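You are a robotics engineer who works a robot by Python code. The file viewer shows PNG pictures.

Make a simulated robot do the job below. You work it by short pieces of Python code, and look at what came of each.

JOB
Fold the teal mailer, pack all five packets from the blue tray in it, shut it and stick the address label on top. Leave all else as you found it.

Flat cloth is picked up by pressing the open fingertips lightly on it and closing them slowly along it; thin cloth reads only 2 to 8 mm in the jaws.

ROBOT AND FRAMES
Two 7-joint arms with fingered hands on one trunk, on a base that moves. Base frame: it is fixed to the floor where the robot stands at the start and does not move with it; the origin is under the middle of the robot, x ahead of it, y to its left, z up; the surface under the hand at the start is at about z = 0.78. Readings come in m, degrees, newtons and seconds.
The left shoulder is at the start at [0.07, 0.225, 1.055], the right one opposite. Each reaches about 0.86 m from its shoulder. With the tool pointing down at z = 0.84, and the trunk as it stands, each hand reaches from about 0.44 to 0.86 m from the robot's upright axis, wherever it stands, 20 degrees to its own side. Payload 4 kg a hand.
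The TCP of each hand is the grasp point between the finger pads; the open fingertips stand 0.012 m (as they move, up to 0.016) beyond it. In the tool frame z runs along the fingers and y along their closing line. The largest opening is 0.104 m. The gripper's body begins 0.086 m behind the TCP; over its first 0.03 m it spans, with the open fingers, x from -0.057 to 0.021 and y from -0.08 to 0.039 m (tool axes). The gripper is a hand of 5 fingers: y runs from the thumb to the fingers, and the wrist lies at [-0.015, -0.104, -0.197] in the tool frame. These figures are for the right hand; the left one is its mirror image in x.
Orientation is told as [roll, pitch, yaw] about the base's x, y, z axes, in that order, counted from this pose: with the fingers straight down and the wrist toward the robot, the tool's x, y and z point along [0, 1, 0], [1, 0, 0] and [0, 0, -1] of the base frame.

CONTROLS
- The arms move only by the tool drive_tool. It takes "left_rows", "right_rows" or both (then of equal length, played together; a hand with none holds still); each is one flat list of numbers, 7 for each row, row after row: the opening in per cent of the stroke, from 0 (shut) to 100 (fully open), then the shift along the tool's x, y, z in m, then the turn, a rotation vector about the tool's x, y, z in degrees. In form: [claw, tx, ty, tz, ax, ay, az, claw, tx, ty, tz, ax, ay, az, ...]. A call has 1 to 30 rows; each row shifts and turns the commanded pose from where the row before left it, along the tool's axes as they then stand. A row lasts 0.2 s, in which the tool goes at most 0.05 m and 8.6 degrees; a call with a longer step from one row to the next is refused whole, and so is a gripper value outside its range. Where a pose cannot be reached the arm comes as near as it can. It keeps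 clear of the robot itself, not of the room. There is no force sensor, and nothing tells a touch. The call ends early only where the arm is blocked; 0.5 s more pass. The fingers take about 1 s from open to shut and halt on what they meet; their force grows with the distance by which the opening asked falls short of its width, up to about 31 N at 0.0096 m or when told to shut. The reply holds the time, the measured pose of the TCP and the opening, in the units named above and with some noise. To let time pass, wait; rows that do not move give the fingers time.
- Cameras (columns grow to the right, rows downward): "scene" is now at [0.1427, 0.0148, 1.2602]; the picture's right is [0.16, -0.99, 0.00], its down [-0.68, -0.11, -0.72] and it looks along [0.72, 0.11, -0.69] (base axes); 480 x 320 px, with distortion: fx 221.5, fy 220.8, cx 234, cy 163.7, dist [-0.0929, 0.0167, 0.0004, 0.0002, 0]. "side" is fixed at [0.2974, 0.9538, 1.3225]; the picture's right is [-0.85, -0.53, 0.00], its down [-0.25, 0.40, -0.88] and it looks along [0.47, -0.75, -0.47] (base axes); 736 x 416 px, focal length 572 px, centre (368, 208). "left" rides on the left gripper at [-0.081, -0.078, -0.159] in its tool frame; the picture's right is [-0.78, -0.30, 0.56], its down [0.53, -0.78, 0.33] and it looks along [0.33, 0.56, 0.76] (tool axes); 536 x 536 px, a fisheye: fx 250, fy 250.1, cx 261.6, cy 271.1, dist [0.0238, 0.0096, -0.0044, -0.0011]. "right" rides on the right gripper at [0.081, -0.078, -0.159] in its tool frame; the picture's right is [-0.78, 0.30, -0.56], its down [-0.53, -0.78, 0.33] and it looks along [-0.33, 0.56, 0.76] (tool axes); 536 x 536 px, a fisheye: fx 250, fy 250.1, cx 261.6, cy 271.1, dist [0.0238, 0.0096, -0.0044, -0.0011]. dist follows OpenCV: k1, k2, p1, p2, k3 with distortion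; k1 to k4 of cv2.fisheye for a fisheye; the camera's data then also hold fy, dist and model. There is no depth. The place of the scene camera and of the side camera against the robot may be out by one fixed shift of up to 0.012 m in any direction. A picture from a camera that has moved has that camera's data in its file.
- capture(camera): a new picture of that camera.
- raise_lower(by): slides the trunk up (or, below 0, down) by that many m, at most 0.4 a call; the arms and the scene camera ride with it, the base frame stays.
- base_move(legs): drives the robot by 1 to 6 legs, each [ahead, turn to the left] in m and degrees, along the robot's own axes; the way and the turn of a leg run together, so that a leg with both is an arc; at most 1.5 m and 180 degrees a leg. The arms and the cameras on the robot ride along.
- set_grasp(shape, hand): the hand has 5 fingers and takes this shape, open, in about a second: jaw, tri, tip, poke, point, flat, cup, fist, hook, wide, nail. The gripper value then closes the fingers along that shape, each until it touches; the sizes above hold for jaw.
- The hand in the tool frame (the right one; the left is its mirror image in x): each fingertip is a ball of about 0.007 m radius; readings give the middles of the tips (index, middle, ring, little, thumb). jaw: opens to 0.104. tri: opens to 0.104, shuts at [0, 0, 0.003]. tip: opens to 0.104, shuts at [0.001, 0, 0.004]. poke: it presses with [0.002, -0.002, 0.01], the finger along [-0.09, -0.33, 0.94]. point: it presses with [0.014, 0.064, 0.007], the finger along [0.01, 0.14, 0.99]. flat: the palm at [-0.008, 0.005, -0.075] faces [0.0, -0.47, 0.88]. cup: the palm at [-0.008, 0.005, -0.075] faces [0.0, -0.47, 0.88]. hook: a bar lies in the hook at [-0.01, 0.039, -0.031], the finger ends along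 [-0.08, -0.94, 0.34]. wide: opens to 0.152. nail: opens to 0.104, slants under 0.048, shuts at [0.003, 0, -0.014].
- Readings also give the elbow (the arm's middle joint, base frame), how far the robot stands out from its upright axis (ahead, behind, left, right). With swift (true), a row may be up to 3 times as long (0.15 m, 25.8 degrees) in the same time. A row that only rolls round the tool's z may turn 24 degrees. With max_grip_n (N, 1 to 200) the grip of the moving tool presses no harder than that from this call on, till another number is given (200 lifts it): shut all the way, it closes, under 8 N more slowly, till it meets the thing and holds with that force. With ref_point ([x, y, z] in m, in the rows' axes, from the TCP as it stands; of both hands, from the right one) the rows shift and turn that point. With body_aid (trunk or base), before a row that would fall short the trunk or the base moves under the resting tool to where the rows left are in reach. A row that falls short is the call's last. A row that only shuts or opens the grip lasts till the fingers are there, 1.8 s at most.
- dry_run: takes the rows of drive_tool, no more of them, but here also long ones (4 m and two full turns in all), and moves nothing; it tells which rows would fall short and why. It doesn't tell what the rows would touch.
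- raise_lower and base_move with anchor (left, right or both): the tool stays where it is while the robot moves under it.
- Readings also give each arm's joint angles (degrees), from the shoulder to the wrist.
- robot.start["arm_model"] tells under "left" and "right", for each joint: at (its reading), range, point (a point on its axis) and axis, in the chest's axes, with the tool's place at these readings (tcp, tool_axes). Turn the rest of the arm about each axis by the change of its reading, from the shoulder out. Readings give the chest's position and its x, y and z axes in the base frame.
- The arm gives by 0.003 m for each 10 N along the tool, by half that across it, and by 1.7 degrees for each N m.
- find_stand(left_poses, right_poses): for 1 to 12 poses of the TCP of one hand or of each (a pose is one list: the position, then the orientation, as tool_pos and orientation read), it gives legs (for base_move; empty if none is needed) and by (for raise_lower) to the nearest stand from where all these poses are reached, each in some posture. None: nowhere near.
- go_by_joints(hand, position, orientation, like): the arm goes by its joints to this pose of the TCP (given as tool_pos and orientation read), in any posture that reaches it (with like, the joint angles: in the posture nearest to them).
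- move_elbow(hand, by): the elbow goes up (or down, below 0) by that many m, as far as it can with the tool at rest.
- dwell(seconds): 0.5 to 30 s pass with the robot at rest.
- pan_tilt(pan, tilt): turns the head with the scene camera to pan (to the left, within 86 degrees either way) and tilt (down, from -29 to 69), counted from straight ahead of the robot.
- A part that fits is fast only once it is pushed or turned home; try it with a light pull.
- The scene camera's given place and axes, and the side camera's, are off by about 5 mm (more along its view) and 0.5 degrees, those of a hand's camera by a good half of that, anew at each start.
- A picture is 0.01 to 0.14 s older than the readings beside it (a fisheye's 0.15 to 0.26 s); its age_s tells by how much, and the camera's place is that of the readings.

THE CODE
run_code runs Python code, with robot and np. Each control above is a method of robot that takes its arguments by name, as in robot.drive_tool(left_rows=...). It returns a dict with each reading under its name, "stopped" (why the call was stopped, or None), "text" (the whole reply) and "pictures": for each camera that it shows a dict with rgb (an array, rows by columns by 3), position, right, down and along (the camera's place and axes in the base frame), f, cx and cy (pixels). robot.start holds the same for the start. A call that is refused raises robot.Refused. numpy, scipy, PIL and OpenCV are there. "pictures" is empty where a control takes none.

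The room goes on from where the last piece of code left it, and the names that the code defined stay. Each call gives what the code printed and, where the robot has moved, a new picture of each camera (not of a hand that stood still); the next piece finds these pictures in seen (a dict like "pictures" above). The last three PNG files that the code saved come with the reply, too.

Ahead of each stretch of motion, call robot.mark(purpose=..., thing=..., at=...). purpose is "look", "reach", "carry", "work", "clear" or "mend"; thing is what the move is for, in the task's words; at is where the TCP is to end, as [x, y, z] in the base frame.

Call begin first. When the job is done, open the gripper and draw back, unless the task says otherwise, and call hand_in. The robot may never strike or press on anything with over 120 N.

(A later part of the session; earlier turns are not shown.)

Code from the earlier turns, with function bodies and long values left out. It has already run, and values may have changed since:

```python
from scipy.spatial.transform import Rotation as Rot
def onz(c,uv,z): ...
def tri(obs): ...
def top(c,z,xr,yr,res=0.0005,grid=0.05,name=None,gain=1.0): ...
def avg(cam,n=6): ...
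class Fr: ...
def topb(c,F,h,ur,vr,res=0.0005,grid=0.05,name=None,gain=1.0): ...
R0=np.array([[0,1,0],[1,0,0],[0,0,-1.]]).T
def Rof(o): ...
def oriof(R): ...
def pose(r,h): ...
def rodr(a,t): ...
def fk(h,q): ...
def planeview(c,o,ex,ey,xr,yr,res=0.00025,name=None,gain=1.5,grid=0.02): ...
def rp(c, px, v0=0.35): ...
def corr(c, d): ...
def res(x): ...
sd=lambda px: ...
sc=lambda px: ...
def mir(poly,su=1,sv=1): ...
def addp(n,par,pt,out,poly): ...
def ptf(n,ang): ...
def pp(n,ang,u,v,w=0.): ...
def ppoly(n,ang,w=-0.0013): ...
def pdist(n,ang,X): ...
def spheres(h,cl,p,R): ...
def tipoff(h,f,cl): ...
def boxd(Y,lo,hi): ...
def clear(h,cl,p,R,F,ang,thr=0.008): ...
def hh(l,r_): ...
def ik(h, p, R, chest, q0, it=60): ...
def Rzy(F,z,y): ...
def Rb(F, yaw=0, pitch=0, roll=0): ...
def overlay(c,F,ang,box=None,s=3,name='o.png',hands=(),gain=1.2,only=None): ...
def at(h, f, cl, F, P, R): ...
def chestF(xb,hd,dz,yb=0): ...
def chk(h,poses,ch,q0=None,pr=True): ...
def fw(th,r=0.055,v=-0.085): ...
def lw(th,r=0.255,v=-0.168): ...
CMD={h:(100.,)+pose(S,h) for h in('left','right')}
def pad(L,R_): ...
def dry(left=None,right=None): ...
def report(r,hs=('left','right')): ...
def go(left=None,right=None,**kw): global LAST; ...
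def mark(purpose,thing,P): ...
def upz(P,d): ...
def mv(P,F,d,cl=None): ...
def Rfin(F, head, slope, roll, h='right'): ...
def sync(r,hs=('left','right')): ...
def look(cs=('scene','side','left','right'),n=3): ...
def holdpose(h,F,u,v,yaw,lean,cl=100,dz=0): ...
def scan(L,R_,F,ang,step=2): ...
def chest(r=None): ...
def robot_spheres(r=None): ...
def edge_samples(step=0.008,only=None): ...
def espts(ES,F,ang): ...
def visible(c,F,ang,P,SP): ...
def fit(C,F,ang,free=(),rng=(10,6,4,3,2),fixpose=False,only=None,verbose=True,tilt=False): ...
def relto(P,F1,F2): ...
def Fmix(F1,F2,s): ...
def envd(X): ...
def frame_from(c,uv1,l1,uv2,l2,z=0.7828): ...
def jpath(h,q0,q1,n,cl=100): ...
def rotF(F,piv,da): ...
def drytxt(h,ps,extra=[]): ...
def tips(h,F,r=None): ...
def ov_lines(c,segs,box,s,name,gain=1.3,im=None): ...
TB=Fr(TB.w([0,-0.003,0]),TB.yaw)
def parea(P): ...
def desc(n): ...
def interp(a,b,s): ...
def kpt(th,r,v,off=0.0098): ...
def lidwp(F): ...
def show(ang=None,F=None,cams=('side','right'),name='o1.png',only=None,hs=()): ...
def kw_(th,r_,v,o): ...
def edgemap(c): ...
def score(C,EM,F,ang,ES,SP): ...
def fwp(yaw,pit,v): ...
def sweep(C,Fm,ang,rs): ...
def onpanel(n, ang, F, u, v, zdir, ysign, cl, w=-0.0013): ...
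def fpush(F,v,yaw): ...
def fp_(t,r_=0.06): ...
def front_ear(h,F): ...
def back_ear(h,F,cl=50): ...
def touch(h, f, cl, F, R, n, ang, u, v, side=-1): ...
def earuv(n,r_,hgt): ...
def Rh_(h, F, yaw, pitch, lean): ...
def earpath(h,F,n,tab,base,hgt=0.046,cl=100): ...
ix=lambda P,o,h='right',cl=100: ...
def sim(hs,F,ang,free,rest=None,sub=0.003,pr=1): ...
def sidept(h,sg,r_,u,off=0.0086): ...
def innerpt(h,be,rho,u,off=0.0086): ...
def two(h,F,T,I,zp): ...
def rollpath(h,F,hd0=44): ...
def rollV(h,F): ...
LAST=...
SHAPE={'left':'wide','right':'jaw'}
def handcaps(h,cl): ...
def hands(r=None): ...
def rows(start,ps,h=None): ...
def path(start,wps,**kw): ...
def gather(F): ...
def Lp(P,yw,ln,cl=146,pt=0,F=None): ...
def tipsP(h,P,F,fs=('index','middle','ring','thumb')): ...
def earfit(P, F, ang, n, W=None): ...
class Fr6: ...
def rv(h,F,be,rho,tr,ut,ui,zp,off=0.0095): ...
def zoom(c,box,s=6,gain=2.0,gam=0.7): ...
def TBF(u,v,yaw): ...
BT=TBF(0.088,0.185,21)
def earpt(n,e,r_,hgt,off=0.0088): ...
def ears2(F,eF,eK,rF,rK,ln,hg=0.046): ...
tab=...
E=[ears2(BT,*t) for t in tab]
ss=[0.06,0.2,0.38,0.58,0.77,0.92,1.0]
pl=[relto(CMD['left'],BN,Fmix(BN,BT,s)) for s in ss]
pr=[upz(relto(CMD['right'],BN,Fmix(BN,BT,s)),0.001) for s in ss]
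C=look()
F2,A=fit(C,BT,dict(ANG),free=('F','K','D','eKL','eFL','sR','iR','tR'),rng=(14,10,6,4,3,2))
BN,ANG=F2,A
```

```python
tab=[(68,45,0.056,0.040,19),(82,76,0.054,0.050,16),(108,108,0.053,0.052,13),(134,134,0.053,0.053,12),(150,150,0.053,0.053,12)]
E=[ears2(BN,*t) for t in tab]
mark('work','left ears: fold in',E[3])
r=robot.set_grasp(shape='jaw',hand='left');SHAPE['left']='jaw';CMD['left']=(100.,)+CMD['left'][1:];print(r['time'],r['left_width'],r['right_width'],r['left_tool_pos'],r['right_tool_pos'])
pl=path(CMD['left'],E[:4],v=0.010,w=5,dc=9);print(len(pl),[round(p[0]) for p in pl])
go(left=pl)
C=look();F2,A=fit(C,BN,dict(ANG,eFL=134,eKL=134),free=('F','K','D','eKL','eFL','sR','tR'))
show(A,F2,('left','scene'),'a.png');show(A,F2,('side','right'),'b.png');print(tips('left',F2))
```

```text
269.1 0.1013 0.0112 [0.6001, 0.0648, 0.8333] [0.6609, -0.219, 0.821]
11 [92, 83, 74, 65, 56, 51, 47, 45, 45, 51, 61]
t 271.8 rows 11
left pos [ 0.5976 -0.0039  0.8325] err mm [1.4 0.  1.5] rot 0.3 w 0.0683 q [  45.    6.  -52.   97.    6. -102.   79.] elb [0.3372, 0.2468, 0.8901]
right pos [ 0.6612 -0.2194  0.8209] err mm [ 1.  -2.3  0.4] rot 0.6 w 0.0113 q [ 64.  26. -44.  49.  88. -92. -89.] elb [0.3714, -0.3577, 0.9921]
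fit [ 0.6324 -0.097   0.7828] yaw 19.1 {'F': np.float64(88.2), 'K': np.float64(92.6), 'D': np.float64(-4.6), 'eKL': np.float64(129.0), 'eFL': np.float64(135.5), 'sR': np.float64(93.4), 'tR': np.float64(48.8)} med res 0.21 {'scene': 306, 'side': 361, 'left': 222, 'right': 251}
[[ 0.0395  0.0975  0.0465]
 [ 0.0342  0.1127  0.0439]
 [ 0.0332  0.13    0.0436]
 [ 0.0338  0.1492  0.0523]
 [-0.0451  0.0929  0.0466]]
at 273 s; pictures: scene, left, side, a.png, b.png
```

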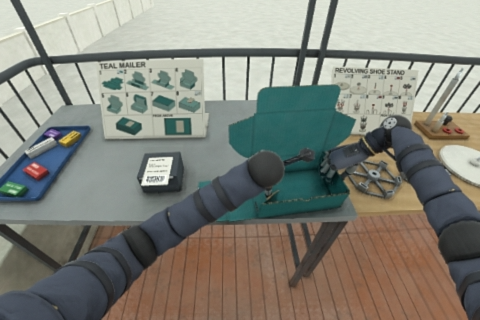

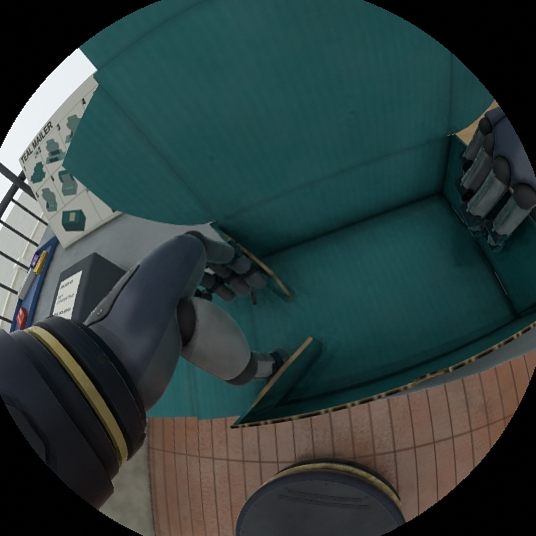

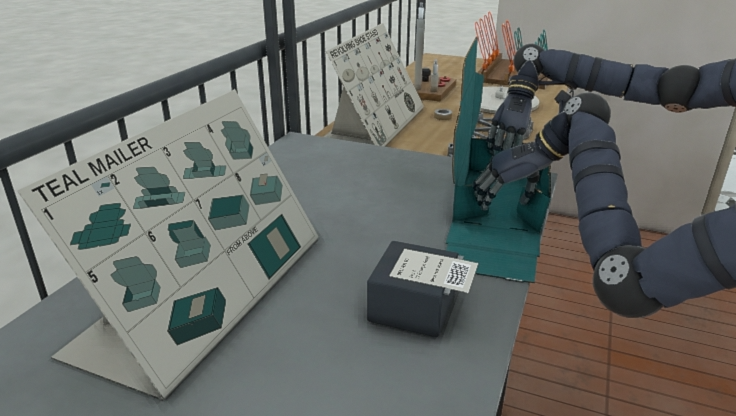

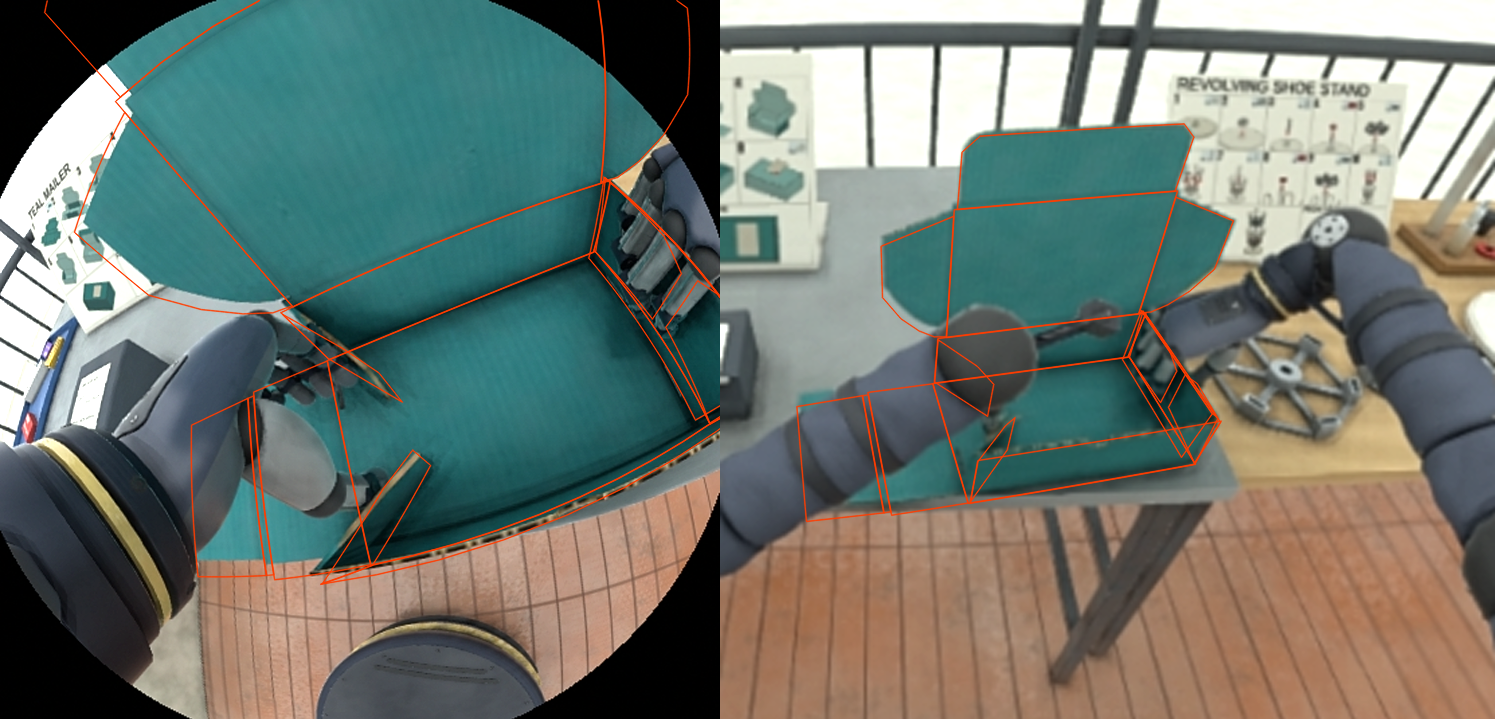

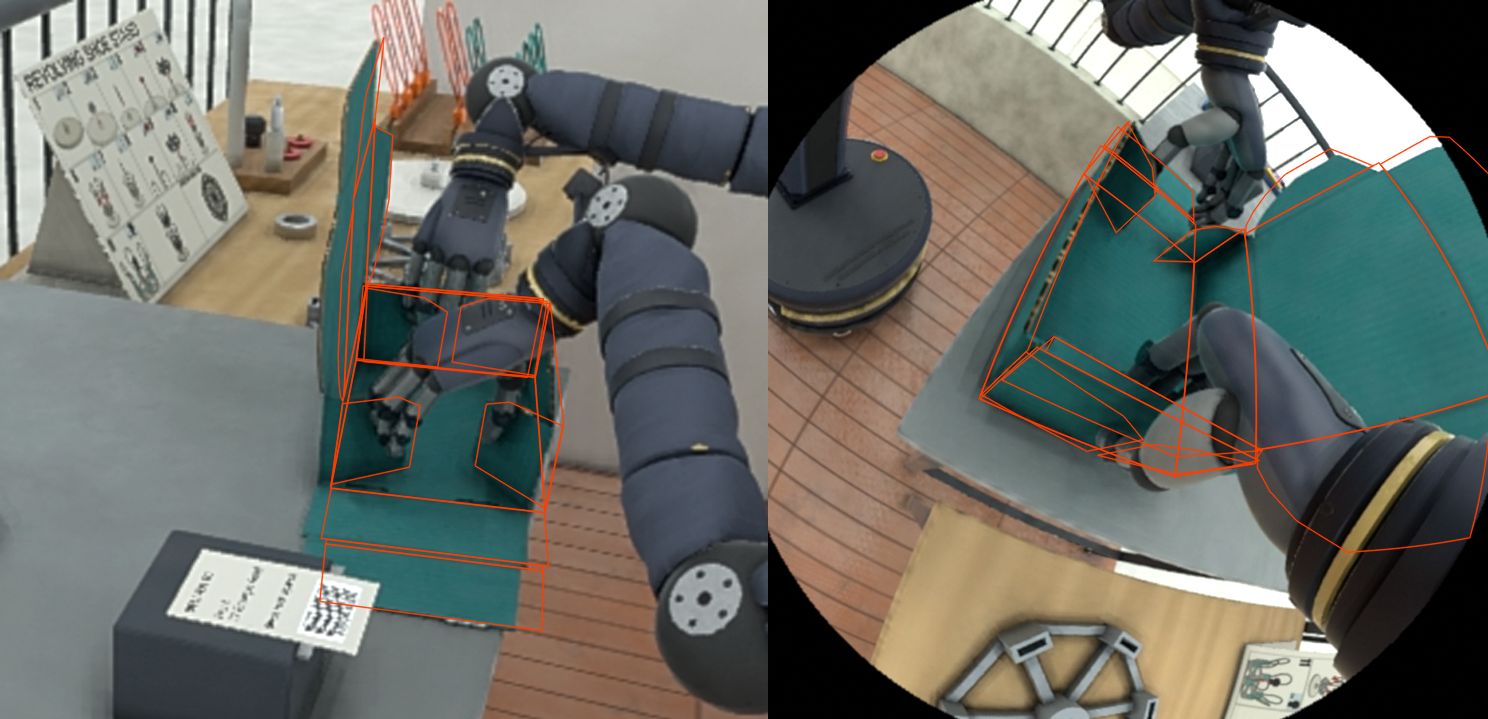

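```python
def refit(C,F,ang,free,piv=(0,0,0),dy=(-6,-3,0,3,6),dp=((0,0),)):
    EM={k:edgemap(c) for k,c in C.items()};SP=robot_spheres();ES=edge_samples(0.008);res=[]
    for d in np.arange(dy[0],dy[-1]+0.1,0.75):
        for du,dv in dp:
            G=rotF(Fr(F.w([du,dv,0]),F.yaw),np.array(piv,float),d);res.append((score(C,EM,G,ang,ES,SP),d,du,dv,G))
    res.sort(key=lambda t:-t[0]);print([(int(r[0]),)+tuple(np.round(r[1:4],3).tolist()) for r in res[:4]])
    return fit(C,res[0][4],ang,free=free)
C=look()
F2,A=refit(C,BN,dict(ANG,eFL=134,eKL=130),('F','K','D','eKL','eFL','sR','tR'),piv=(-0.016,-0.124,0),dy=(-10,2))
show(A,F2,('left','side'),'a.png');print(tips('left',F2));print(TB.l(F2.o))
```

```text
[(635, -3.25, 0.0, 0.0), (575, -4.0, 0.0, 0.0), (550, -2.5, 0.0, 0.0), (507, -4.75, 0.0, 0.0)]
fit [ 0.6376 -0.0934  0.7828] yaw 17.1 {'F': np.float64(85.3), 'K': np.float64(92.6), 'D': np.float64(-5.2), 'eKL': np.float64(125.1), 'eFL': np.float64(141.0), 'sR': np.float64(91.7), 'tR': np.float64(51.1)} med res 0.18 {'scene': 306, 'side': 410, 'left': 280, 'right': 280}
[[ 0.0301  0.0969  0.0465]
 [ 0.0242  0.1119  0.0439]
 [ 0.0227  0.1292  0.0436]
 [ 0.0227  0.1483  0.0523]
 [-0.0543  0.0894  0.0466]]
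[0.0965 0.1861 0.0028]
at 273 s; pictures: a.png
```

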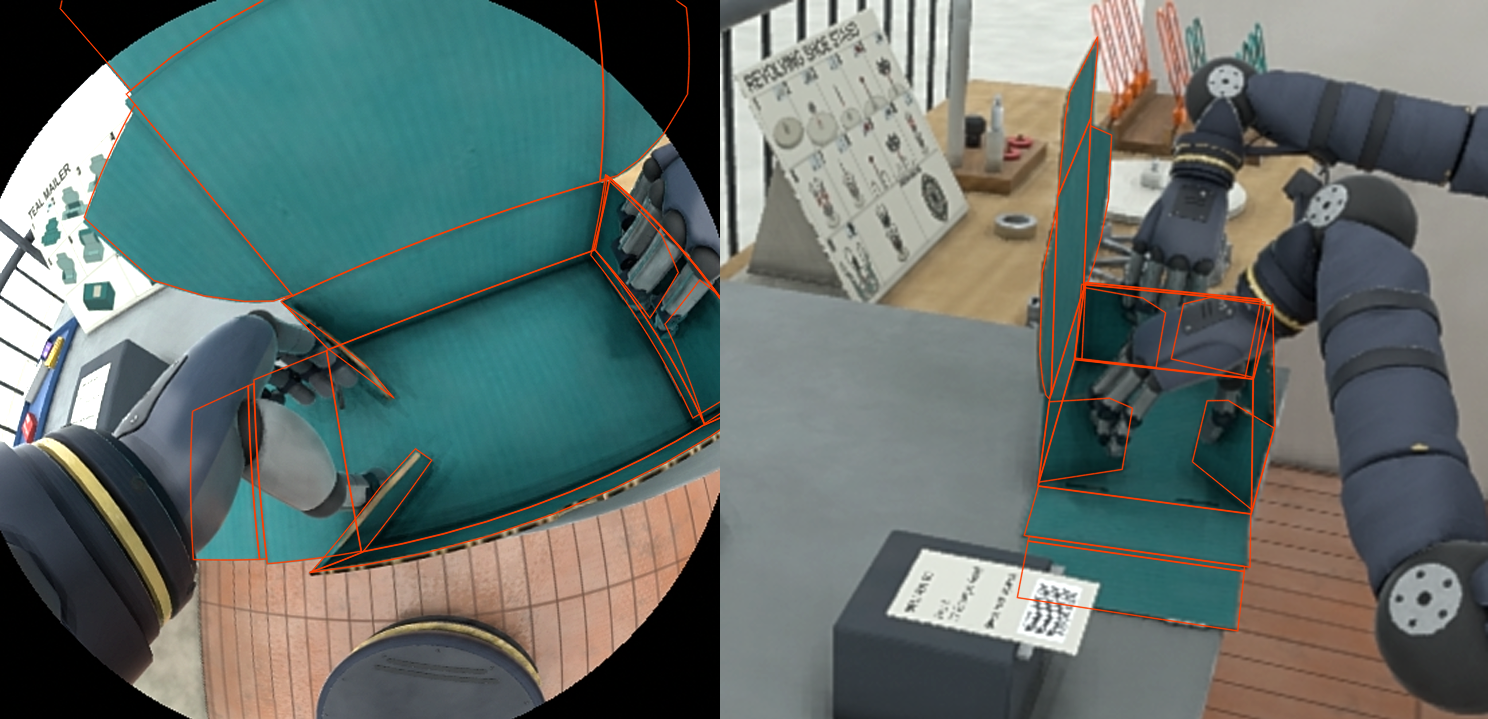

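```python
BN,ANG=F2,A
E4=ears2(BN,151,151,0.053,0.053,12);print(E4[0],tipsP('left',E4,BN))
mark('work','left ears: over-bend and hold',E4)
pl=path(CMD['left'],[E4],v=0.005,w=5,dc=5);print(len(pl),[round(p[0]) for p in pl])
go(left=pl)
C=look();F2,A=refit(C,BN,dict(ANG,eFL=150,eKL=148),('F','K','D','eKL','eFL','sR','tR'),piv=(-0.016,-0.124,0),dy=(-4,4))
show(A,F2,('left','side'),'a.png');print(tips('left',F2))
```

```text
82.1614509139437 [[ 0.0501  0.0834  0.046 ]
 [ 0.0491  0.0998  0.0417]
 [ 0.049   0.1173  0.042 ]
 [-0.0501  0.0834  0.046 ]]
5 [65, 70, 74, 78, 82]
t 274.5 rows 5
left pos [ 0.6118 -0.0111  0.8313] err mm [-0.3 -0.8  0.5] rot 0.3 w 0.0897 q [ 47.   6. -51.  94.   8. -97.  75.] elb [0.3444, 0.2452, 0.8957]
right pos [ 0.6612 -0.2189  0.8208] err mm [ 1.  -1.8  0.3] rot 0.5 w 0.011 q [ 64.  26. -44.  49.  88. -92. -89.] elb [0.3706, -0.3621, 0.9929]
[(649, -3.25, 0.0, 0.0), (602, -2.5, 0.0, 0.0), (575, -4.0, 0.0, 0.0), (489, -1.75, 0.0, 0.0)]
fit [ 0.6441 -0.0917  0.7828] yaw 13.7 {'F': np.float64(85.4), 'K': np.float64(92.1), 'D': np.float64(-4.4), 'eKL': np.float64(140.8), 'eFL': np.float64(152.8), 'sR': np.float64(91.4), 'tR': np.float64(54.3)} med res 0.19 {'scene': 305, 'side': 433, 'left': 301, 'right': 294}
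[[ 0.0398  0.085   0.0458]
 [ 0.0357  0.1019  0.0423]
 [ 0.0337  0.1178  0.0416]
 [ 0.0329  0.1379  0.0542]
 [-0.0647  0.0793  0.0458]]
at 275 s; pictures: scene, left, side, a.png
```

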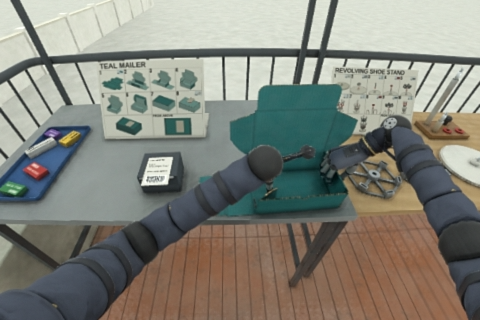

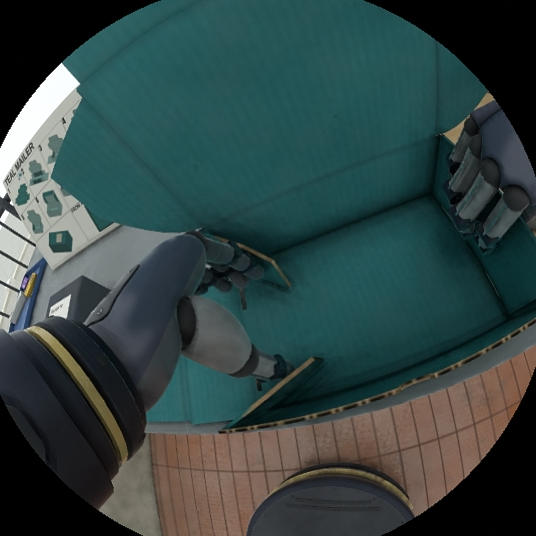

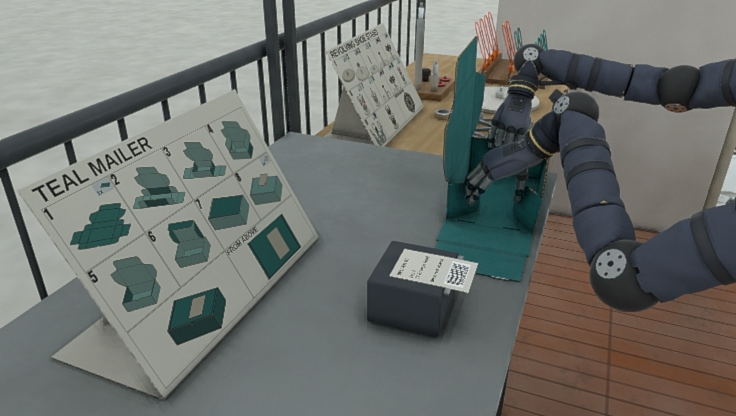

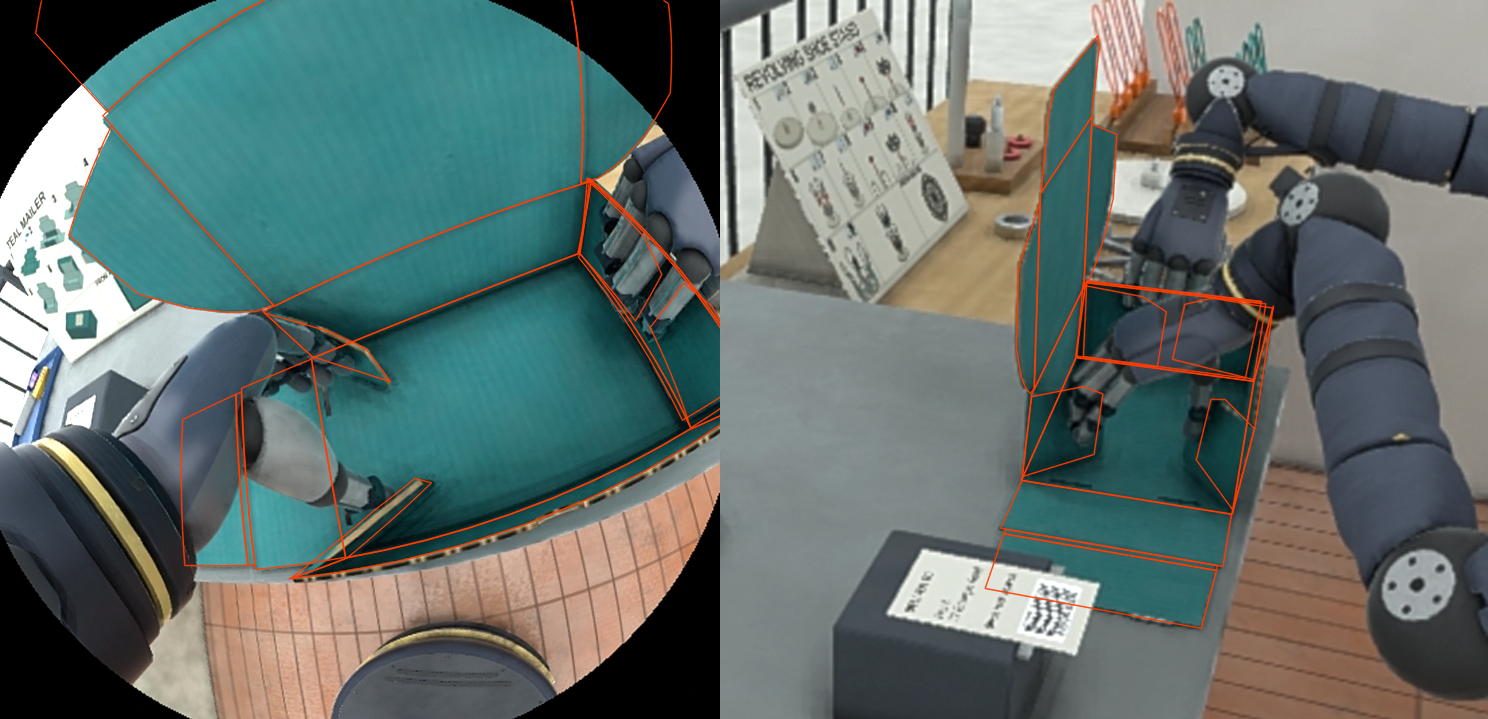

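```python
BN,ANG=F2,A
P=mv(CMD['left'],BN,[0.001,-0.002,0],cl=91)
go(left=[P])
r=robot.dwell(seconds=6);LAST=r;print(r['time']);report(r)
C=look();F2,A=refit(C,BN,dict(ANG,eFL=156,eKL=146),('F','K','D','eKL','eFL','sR','tR'),piv=(-0.016,-0.124,0),dy=(-4,4))
show(A,F2,('left','side'),'a.png');print(tips('left',F2),tips('right',F2))
```

```text
t 275.6 rows 1
left pos [ 0.6134 -0.0125  0.8319] err mm [-0.1 -0.5  1.1] rot 0.2 w 0.0952 q [ 47.   6. -51.  94.   8. -96.  75.] elb [0.3466, 0.2438, 0.8954]
right pos [ 0.6611 -0.219   0.8207] err mm [ 0.9 -1.9  0.2] rot 0.5 w 0.011 q [ 64.  26. -44.  49.  88. -92. -89.] elb [0.3706, -0.3621, 0.9929]
281.9
left pos [ 0.6131 -0.0126  0.8319] err mm [-0.4 -0.6  1.1] rot 0.2 w 0.0965 q [ 47.   6. -51.  94.   8. -96.  75.] elb [0.3466, 0.2438, 0.8954]
right pos [ 0.6612 -0.2188  0.8212] err mm [ 1.  -1.7  0.7] rot 0.5 w 0.0088 q [ 64.  26. -44.  49.  88. -92. -89.] elb [0.3706, -0.3621, 0.9929]
[(644, -0.25, 0.0, 0.0), (635, -1.0, 0.0, 0.0), (542, -1.75, 0.0, 0.0), (542, 0.5, 0.0, 0.0)]
fit [ 0.6457 -0.091   0.7828] yaw 13.0 {'F': np.float64(84.8), 'K': np.float64(92.7), 'D': np.float64(-5.1), 'eKL': np.float64(143.1), 'eFL': np.float64(161.7), 'sR': np.float64(91.5), 'tR': np.float64(53.5)} med res 0.21 {'scene': 307, 'side': 430, 'left': 291, 'right': 295}
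[[ 0.0364  0.0836  0.0453]
 [ 0.0375  0.1006  0.0431]
 [ 0.0373  0.1174  0.0419]
 [ 0.0315  0.1355  0.0564]
 [-0.0649  0.0769  0.0455]] [[-0.0202 -0.1184  0.0342]
 [-0.0033 -0.1173  0.0375]
 [ 0.0138 -0.1177  0.0403]
 [ 0.0284 -0.1179  0.0543]
 [-0.0141 -0.1368  0.0363]]
at 282 s; pictures: scene, left, side, a.png
```

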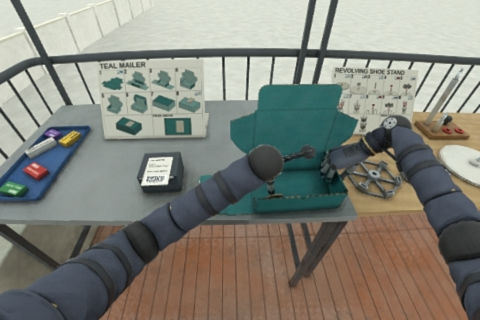

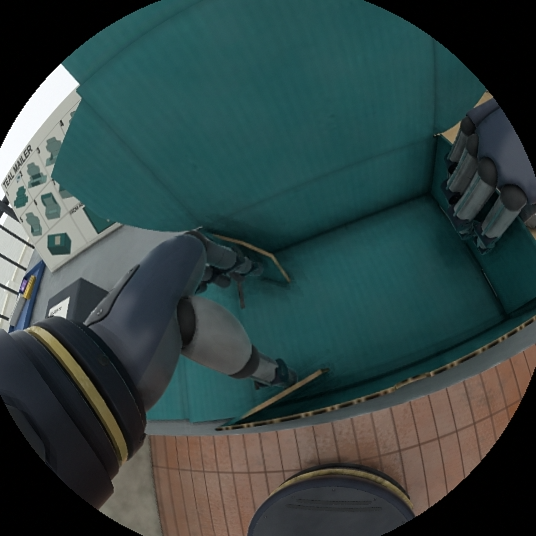

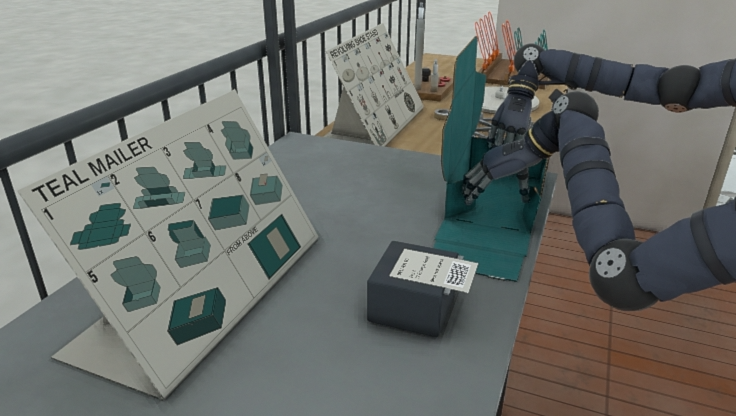

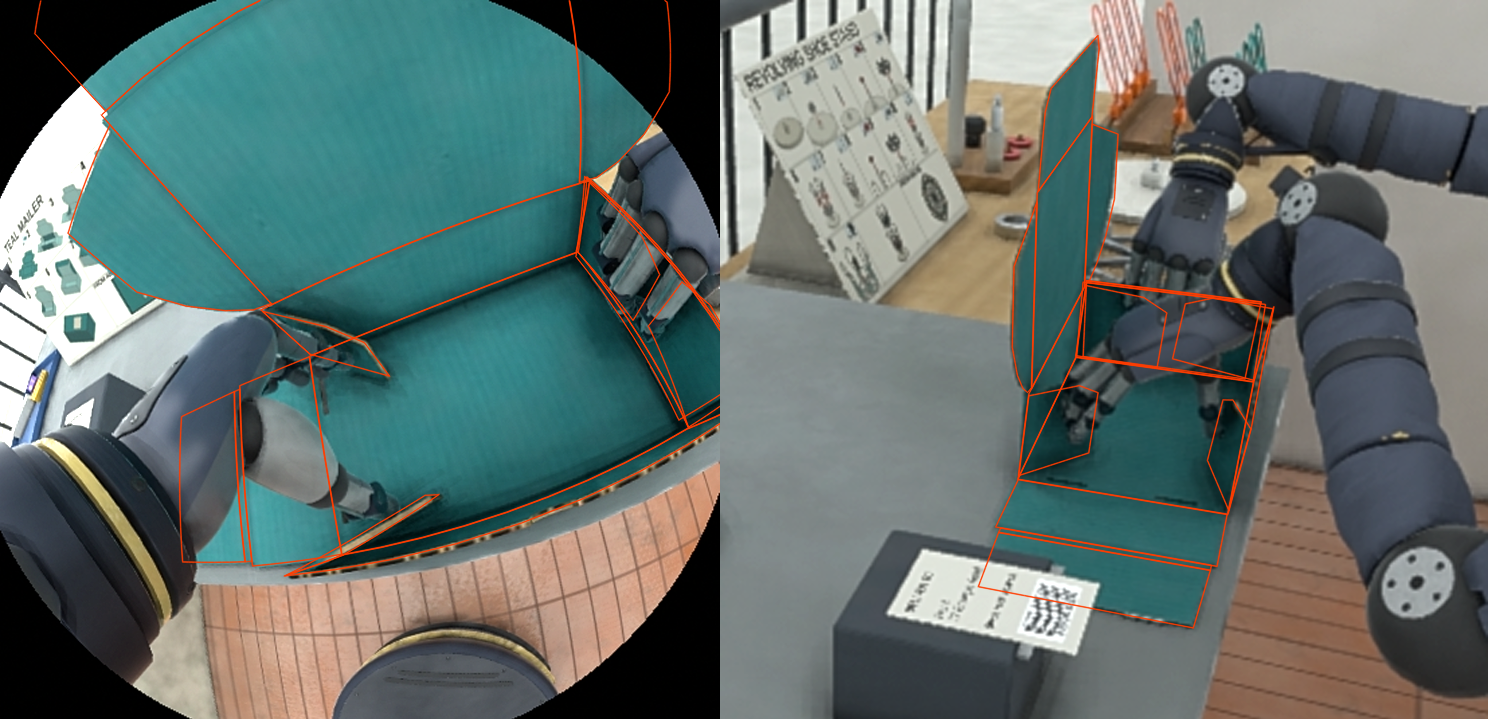

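```python
BN,ANG=F2,A
BT=TBF(0.086,0.186,21)
Rr=relto(CMD['right'],BN,BT); 
Rr=(0,Rr[1],Rot.from_euler('z',-4,degrees=True).as_matrix()@Rr[2])   # hand's yaw against the wall as it was at the grip
print(Rot.from_matrix(BT.R.T@Rr[2]@R0.T).as_euler('xyz',degrees=True),Rot.from_matrix(BN.R.T@CMD['right'][2]@R0.T).as_euler('xyz',degrees=True))
aa=dict(ANG,eFL=90,eKL=88,eFR=90,eKR=90,tR=53,iR=125,sR=91.5)
for yw in(0,-20,-40):
  for pt in(10,20,30):
    for ln in (0,15):
        Q=at('left','thumb',0,BT,(-0.064,-0.1205,0.086),Rb(BT,yw,pt,-ln))
        q,e=chk('left',[Q],chest(),LAST['left_joint angles'],pr=False)
        print(yw,pt,ln,hh(Q,Rr),clear('left',*Q,BT,aa,0.003),np.round(q),np.round(e))
```

```text
[-4.6806 -0.5497 82.753 ] [-4.6806 -0.5497 86.753 ]
0 10 0 middleP-palm -18 ['sR:thumbT 2', 'tR:thumbT -4', 'iR:thumbT -4'] [ 80. -21. -90.  57.  33. -86.  99.] [17.  9.]
0 10 15 middleP-palm -18 ['sR:thumbT 2', 'tR:thumbT -4', 'iR:thumbT -4'] [ 78. -21. -90.  58.  29. -84. 108.] [1. 0.]
0 20 0 indexP-palm -11 ['sR:thumbT 2', 'tR:thumbT -4', 'iR:thumbT -4'] [ 76. -21. -90.  61.  20. -90. 100.] [18. 10.]
0 20 15 indexP-palm -11 ['sR:thumbT 2', 'tR:thumbT -4', 'iR:thumbT -4'] [ 74. -21. -90.  62.  15. -88. 108.] [2. 1.]
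0 30 0 indexP-palm -4 ['sR:thumbT 2', 'tR:thumbT -4', 'iR:thumbT -4'] [ 70. -21. -90.  64.   5. -93. 100.] [20. 11.]
0 30 15 middleM-palm -4 ['sR:thumbT 2', 'tR:thumbT -4', 'iR:thumbT -4'] [ 68. -21. -90.  64.  -0. -90. 107.] [4. 2.]
-20 10 0 ringM-palm -21 ['sR:thumbT 2', 'tR:thumbT -4', 'iR:thumbT -4'] [ 80. -21. -90.  56.  34. -79.  84.] [3. 1.]
-20 10 15 middleP-palm -21 ['sR:thumbT 2', 'tR:thumbT -4', 'iR:thumbT -4'] [ 66. -14. -73.  67.  16. -76.  81.] [0. 0.]
-20 20 0 ringM-palm -14 ['sR:thumbT 2', 'tR:thumbT -4', 'iR:thumbT -4'] [ 76. -21. -90.  60.  19. -82.  88.] [1. 0.]
-20 20 15 ringM-palm -19 ['sR:thumbT 2', 'tR:thumbT -4', 'iR:thumbT -4'] [ 60. -14. -73.  72.   1. -75.  83.] [0. 0.]
-20 30 0 ringM-palm -9 ['sR:thumbT 2', 'tR:thumbT -4', 'iR:thumbT -4'] [ 70. -21. -90.  63.   3. -85.  90.] [0. 0.]
-20 30 15 ringM-palm -14 ['sR:thumbT 2', 'tR:thumbT -4', 'iR:thumbT -4'] [ 54. -13. -73.  75. -14. -73.  84.] [0. 0.]
-40 10 0 ringM-palm -18 ['sR:thumbT 2', 'tR:thumbT -4', 'iR:thumbT -4'] [ 68. -16. -72.  63.  22. -72.  57.] [0. 0.]
-40 10 15 middleP-palm -22 ['eFR:middleT 2', 'sR:middleT -0', 'tR:middleT -4', 'iR:middleT -4'] [ 63. -10. -66.  69.  26. -63.  57.] [0. 0.]
-40 20 0 ringM-palm -21 ['sR:thumbT 2', 'tR:thumbT -4', 'iR:thumbT -4'] [ 67. -12. -78.  71.  12. -70.  66.] [0. 0.]
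-40 20 15 middleP-palm -19 ['sR:thumbT 2', 'tR:thumbT -4', 'iR:thumbT -4'] [ 54.  -9. -63.  76.  10. -60.  57.] [0. 0.]
-40 30 0 littleT-palm -19 ['sR:thumbT 2', 'tR:thumbT -4', 'iR:thumbT -4'] [ 56. -12. -73.  76.  -8. -68.  65.] [0. 0.]
-40 30 15 ringM-palm -20 ['sR:thumbT 2', 'tR:thumbT -4', 'iR:thumbT -4'] [ 52.  -6. -67.  81.  -2. -54.  65.] [0. 0.]
at 282 s; pictures: none, as the robot has not moved
```

```python
print([(n,np.round(a,3),np.round(b,3),r) for n,a,b,r in handcaps('right',8) if n[:4] in('palm','wris','cam','thum') or 'cam' in n])
for yw in(5,-10,-25):
  for pt in(40,50,60):
    for ln in (0,20,40):
        Q=at('left','thumb',0,BT,(-0.068,-0.1205,0.086),Rb(BT,yw,pt,-ln))
        q,e=chk('left',[Q],chest(),LAST['left_joint angles'],pr=False)
        print(yw,pt,ln,hh(Q,Rr),[c for c in clear('left',*Q,BT,aa,0.003) if 'thumbT' not in c],np.round(q),np.round(e))
```

```text
[('palm', array([ 0.012,  0.031, -0.076]), array([-0.   , -0.045, -0.115]), 0.014), ('palm', array([-0.01 ,  0.031, -0.075]), array([-0.012, -0.045, -0.115]), 0.014), ('palm', array([-0.03 ,  0.026, -0.073]), array([-0.023, -0.045, -0.115]), 0.014), ('palm', array([-0.047,  0.018, -0.076]), array([-0.033, -0.045, -0.115]), 0.014), ('thumbT', array([ 0.   , -0.012,  0.003]), array([ 0.   , -0.019, -0.012]), 0.0072), ('thumbM', array([ 0.   , -0.019, -0.012]), array([ 0.004, -0.029, -0.04 ]), 0.0095), ('thumbP', array([ 0.004, -0.029, -0.04 ]), array([ 0.005, -0.027, -0.08 ]), 0.016), ('wrist', array([-0.015, -0.104, -0.197]), array([-0.015, -0.104, -0.197]), 0.047), ('cam', array([ 0.083, -0.083, -0.166]), array([ 0.083, -0.083, -0.166]), 0.024), ('cam', array([ 0.075, -0.083, -0.168]), array([ 0.   , -0.083, -0.168]), 0.01)]
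5 40 0 indexP-palm 8 [] [ 64. -21. -90.  65. -10. -96.  99.] [28. 16.]
5 40 20 ringM-palm 6 [] [ 61. -21. -90.  64. -18. -91. 109.] [7. 4.]
5 40 40 ringM-palm 2 [] [ 49. -14. -81.  72. -38. -77. 114.] [0. 0.]
5 50 0 middleM-palm 13 [] [ 58. -21. -90.  64. -27. -95.  97.] [30. 17.]
5 50 20 ringM-palm 10 [] [ 56. -21. -90.  63. -33. -90. 107.] [9. 5.]
5 50 40 ringM-palm 4 ['F:thumbM 2'] [ 51. -14. -88.  69. -44. -78. 118.] [0. 0.]
5 60 0 middleT-palm 16 ['F:thumbM 1', 'eFR:thumbM 2', 'sR:thumbM -1'] [ 53. -21. -90.  62. -42. -93.  95.] [32. 18.]
5 60 20 ringT-palm 11 ['F:thumbM 0'] [ 51. -21. -90.  60. -47. -88. 106.] [11.  6.]
5 60 40 ringM-palm 5 ['F:thumbM -1'] [ 52. -15. -95.  64. -50. -81. 122.] [0. 0.]
-10 40 0 ringM-palm 4 [] [ 63. -21. -90.  65. -13. -90.  94.] [11.  6.]
-10 40 20 ringM-palm -3 [] [ 52. -16. -79.  72. -29. -78.  96.] [0. 0.]
-10 40 40 ringM-palm -8 [] [ 45.  -6. -75.  80. -37. -58. 107.] [0. 0.]
-10 50 0 ringT-palm 8 [] [ 57. -21. -90.  64. -29. -89.  94.] [12.  7.]
-10 50 20 ringM-palm 1 [] [ 52. -16. -86.  70. -38. -79. 103.] [0. 0.]
-10 50 40 ringM-palm -6 ['F:thumbM 3'] [ 49.  -5. -83.  77. -47. -60. 117.] [0. 0.]
-10 60 0 ringT-palm 10 ['F:thumbM 1', 'sR:thumbM 2'] [ 52. -21. -90.  61. -44. -87.  96.] [14.  8.]
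-10 60 20 ringT-palm 5 ['F:thumbM 0'] [ 53. -16. -93.  65. -45. -81. 109.] [0. 0.]
-10 60 40 ringM-palm -3 ['F:thumbM -1'] [ 52.  -6. -92.  73. -55. -65. 125.] [0. 0.]
-25 40 0 ringM-palm -2 [] [ 56. -18. -81.  69. -24. -80.  82.] [0. 0.]
-25 40 20 ringM-palm -10 [] [ 50.  -7. -76.  80. -25. -62.  89.] [0. 0.]
-25 40 40 ringM-palm -20 [] [ 42.  -1. -65.  82. -28. -36.  93.] [0. 0.]
-25 50 0 ringT-palm 2 [] [ 55. -18. -87.  68. -33. -81.  90.] [0. 0.]
-25 50 20 ringM-palm -6 [] [ 50.  -6. -81.  79. -38. -61.  98.] [0. 0.]
-25 50 40 ringM-palm -16 ['F:thumbP 1'] [ 42.  -0. -70.  80. -50. -33. 110.] [0. 0.]
-25 60 0 ringT-palm 5 ['F:thumbM 1'] [ 55. -18. -94.  64. -42. -82.  99.] [0. 0.]
-25 60 20 ringM-palm -3 ['F:thumbM 1'] [ 53.  -6. -90.  75. -49. -64. 110.] [0. 0.]
-25 60 40 littleT-indexP -12 ['F:thumbP -6'] [ 49.   1. -83.  76. -67. -42. 132.] [0. 0.]
at 282 s; pictures: none, as the robot has not moved
```

```python
def tipped(P,F,da,dz,h='right',du=0):
    piv=P[1]+P[2]@(tipoff(h,'index',8)+tipoff(h,'thumb',8))/2
    Rm=Rot.from_rotvec(F.R@[0,-np.radians(da),0]).as_matrix()
    return (P[0],piv+Rm@(P[1]-piv)+F.R@[du,0,dz],Rm@P[2])
for da,dz in((0,0),(15,-0.005),(20,-0.010),(20,-0.016),(25,-0.010),(25,-0.014),(30,-0.006),(30,-0.012),(35,-0.005)):
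    Q=tipped(Rr,BT,da,dz);Q8=(8,)+Q[1:]
    X,r_,N=spheres('right',*Q8);k=[i for i,n in enumerate(N) if n=='palm'];d=pdist('iR',aa,BT.l(X[k]))-r_[k]
    q,e=chk('right',[Q],chest(),LAST['right_joint angles'],pr=False)
    print(da,dz,'palm gap %.1f at'%(d.min()*1000),BT.l(X[k][d.argmin()]).round(3),tipsP('right',Q8,BT)[:,[0,2]].round(3).tolist(),[c for c in clear('right',*Q8,BT,aa,0.006) if c[-4:-2]!='T ' and 'T -' not in c],np.round(q),np.round(e))
```

```text
0 0 palm gap 20.2 at [ 0.013 -0.104  0.113] [[-0.018, 0.033], [-0.002, 0.035], [0.015, 0.04], [-0.016, 0.035]] ['eFR:indexT 3', 'tR:littleM 5'] [ 64.  26. -44.  46.  88. -94. -93.] [0. 0.]
15 -0.005 palm gap 14.8 at [-0.05  -0.107  0.109] [[-0.018, 0.028], [-0.002, 0.034], [0.012, 0.043], [-0.016, 0.03]] ['eFR:middleT 3', 'tR:littleM 3'] [ 54.  33. -38.  64.  90. -83. -96.] [0. 0.]
20 -0.01 palm gap 7.5 at [-0.058 -0.112  0.103] [[-0.018, 0.023], [-0.003, 0.03], [0.011, 0.041], [-0.016, 0.025]] ['eFR:middleT 2', 'tR:littleM 4'] [ 50.  35. -36.  68.  90. -79. -99.] [0. 0.]
20 -0.016 palm gap 2.0 at [-0.058 -0.112  0.097] [[-0.018, 0.017], [-0.003, 0.024], [0.011, 0.035], [-0.016, 0.019]] ['eFR:middleT 2', 'tR:palm 2'] [ 49.  34. -34.  68.  89. -79. -99.] [0. 0.]
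25 -0.01 palm gap 3.9 at [-0.065 -0.112  0.099] [[-0.018, 0.023], [-0.003, 0.031], [0.009, 0.043], [-0.016, 0.025]] ['eFR:middleT 2', 'tR:littleM 2'] [  46.   36.  -33.   72.   91.  -75. -101.] [0. 0.]
25 -0.014 palm gap 0.4 at [-0.065 -0.112  0.095] [[-0.018, 0.019], [-0.003, 0.027], [0.009, 0.039], [-0.016, 0.021]] ['eFR:middleT 2', 'tR:palm 0'] [  46.   36.  -33.   72.   91.  -75. -102.] [0. 0.]
30 -0.006 palm gap 3.5 at [-0.071 -0.112  0.098] [[-0.018, 0.027], [-0.004, 0.036], [0.008, 0.049], [-0.016, 0.029]] ['eFR:middleT 2', 'tR:littleM 0'] [  43.   38.  -31.   75.   92.  -71. -104.] [0. 0.]
30 -0.012 palm gap -1.8 at [-0.072 -0.116  0.094] [[-0.018, 0.021], [-0.004, 0.03], [0.008, 0.043], [-0.016, 0.023]] ['eFR:middleT 2', 'tR:palm -2'] [  42.   37.  -31.   75.   91.  -72. -105.] [0. 0.]
35 -0.005 palm gap 0.0 at [-0.077 -0.112  0.094] [[-0.018, 0.028], [-0.005, 0.038], [0.006, 0.052], [-0.016, 0.03]] ['eFR:middleT 2'] [  40.   39.  -30.   78.   94.  -67. -108.] [0. 0.]
at 282 s; pictures: none, as the robot has not moved
```

```python
W,V=rollpath('left',BT)
ang0=dict(aa,sL=0,tL=0,iL=0)
for w,sg in zip(W,(0,12,38,63,82,88)):
    print(sg,tipsP('left',w,BT)[[0,3]].round(3).tolist(),clear('left',*w,BT,dict(ang0,sL=sg),0.012))
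V=rollV('left',BT)
for v,be in zip(V,(25,58,90,120,148,168)):
    print(be,clear('left',*v,BT,dict(ang0,sL=90,tL=be/2,iL=be/2),0.006),hh(v,tipped(Rr,BT,24,-0.018)))
chk('left',W+V,chest(),LAST['left_joint angles'])
print(TB.l(BT.w([[-0.064,0.255,0],[-0.0755,0.29,0],[-0.0835,0.1275,0]])))
```

```text
0 [[-0.001, 0.248, 0.079], [-0.064, 0.255, -0.021]] ['iL:thumbM -9']
12 [[0.003, 0.247, 0.117], [-0.06, 0.254, 0.017]] ['iL:thumbM -10']
38 [[0.012, 0.232, 0.162], [-0.057, 0.227, 0.066]] ['iL:thumbP -14']
63 [[0.023, 0.205, 0.177], [-0.056, 0.184, 0.091]] ['iL:thumbT 0']
82 [[0.023, 0.169, 0.171], [-0.056, 0.148, 0.085]] ['sL:thumbT 4', 'tL:thumbT 0', 'iL:thumbT 0']
88 [[0.022, 0.148, 0.149], [-0.054, 0.138, 0.058]] ['eFL:thumbT 4', 'sL:thumbT 0', 'tL:thumbT 12', 'iL:indexT 7']
25 ['eFL:thumbT 3', 'sL:thumbT 1', 'iL:indexT 0'] indexT-palm 194
58 ['eFL:thumbT 3', 'sL:thumbT 1', 'iL:indexT 0'] indexT-palm 159
90 ['eFL:thumbT 3', 'sL:thumbT 1', 'iL:indexT 0'] indexT-palm 141
120 ['eFL:thumbT 3', 'sL:thumbT 1', 'tL:thumbP 6', 'iL:indexT 0'] indexP-palm 145
148 ['eFL:thumbT 3', 'sL:thumbT 1', 'tL:thumbP 5', 'iL:indexT 0'] indexP-palm 152
168 ['eFL:thumbT 3', 'sL:thumbT 1', 'iL:indexT 0'] indexP-palm 162
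   [ 22.  51. -77. 118. -75. -65. 132.] err 0 mm 0 deg elbow [0.18 0.47 0.91]
   [ 24.  53. -75. 124. -70. -64. 127.] err 0 mm 0 deg elbow [0.19 0.48 0.92]
   [ 27.  50. -72. 128. -61. -65. 125.] err 0 mm 0 deg elbow [0.2  0.47 0.92]
   [ 29.  43. -69. 126. -56. -66. 129.] err 0 mm 0 deg elbow [0.22 0.44 0.9 ]
   [ 30.  36. -70. 122. -56. -66. 127.] err 0 mm 0 deg elbow [0.24 0.41 0.88]
   [ 31.  37. -73. 117. -59. -61. 130.] err 0 mm 0 deg elbow [0.24 0.41 0.88]
   [ 41.  42. -78. 116. -56. -45. 120.] err 0 mm 0 deg elbow [0.27 0.43 0.92]
   [ 57.  43. -90. 116. -37. -40.  97.] err 0 mm 0 deg elbow [0.31 0.43 0.98]
   [  82.   39. -109.  113.  -11.  -31.   83.] err 0 mm 0 deg elbow [0.36 0.42 1.07]
   [ 103.   28. -128.  106.   14.  -17.   78.] err 0 mm 0 deg elbow [0.39 0.37 1.17]
   [ 114.   15. -143.   99.   27.   -3.   79.] err 0 mm 0 deg elbow [0.4  0.3  1.23]
   [ 114.   15. -145.   96.    1.    5.  105.] err 0 mm 0 deg elbow [0.4  0.3  1.23]
[[-0.0228  0.4254  0.0028]
 [-0.0404  0.4577  0.0028]
 [-0.019   0.2964  0.0028]]
at 282 s; pictures: none, as the robot has not moved
```

```python
L0=CMD['left'];Rr0=CMD['right']
T0=tipsP('left',L0,BN)[3]
L1=at('left','thumb',72,BN,T0,L0[2])
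ss=[0.08,0.25,0.48,0.72,0.91,1.0]
pl=[relto(interp(L0,L1,min(1,s*2.2)),BN,Fmix(BN,BT,s)) for s in ss]
pr=[interp(Rr0,upz(Rr,-0.0005),s) for s in ss]
mark('carry','mailer: turn so that the left flap overhangs the table edge',pr[-1])
go(left=pl,right=pr,max_grip_n=6)
C=look();F2,A=refit(C,BT,dict(ANG,eFL=160,eKL=130),('F','K','D','eKL','eFL','sR','tR'),piv=(-0.016,-0.124,0),dy=(-8,3))
show(A,F2,('left','side'),'a.png');print(tips('left',F2),tips('right',F2),TB.l(F2.w([[0,0,0],[-0.064,0.255,0]])))
```

```text
t 283.8 rows 6
left pos [ 0.5774 -0.0262  0.8316] err mm [1.5 0.  0.6] rot 0.2 w 0.0766 q [  44.    2.  -53.   98.    2. -106.   83.] elb [0.3345, 0.2222, 0.887]
right pos [ 0.6598 -0.2177  0.8216] err mm [0.6 0.5 1.6] rot 0.3 w 0.0073 q [ 65.  26. -44.  46.  88. -94. -93.] elb [0.3752, -0.3528, 0.9969]
[(626, -2.75, 0.0, 0.0), (613, -2.0, 0.0, 0.0), (520, -3.5, 0.0, 0.0), (501, -1.25, 0.0, 0.0)]
fit [ 0.6324 -0.0942  0.7828] yaw 18.7 {'F': np.float64(85.9), 'K': np.float64(91.5), 'D': np.float64(-3.8), 'eKL': np.float64(125.4), 'eFL': np.float64(169.0), 'sR': np.float64(91.1), 'tR': np.float64(54.1)} med res 0.13 {'scene': 268, 'side': 424, 'left': 278, 'right': 275}
[[ 0.0087  0.0822  0.0447]
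 [ 0.0111  0.0997  0.0425]
 [ 0.0093  0.1161  0.0433]
 [ 0.0088  0.1345  0.053 ]
 [-0.0684  0.0732  0.0442]] [[-0.0195 -0.115   0.0346]
 [-0.0015 -0.1153  0.0369]
 [ 0.015  -0.1157  0.0412]
 [ 0.0281 -0.1165  0.0548]
 [-0.0145 -0.1353  0.0354]] [[ 0.0912  0.1863  0.0028]
 [-0.0078  0.4298  0.0028]]
at 284 s; pictures: scene, right, left, side, a.png
```

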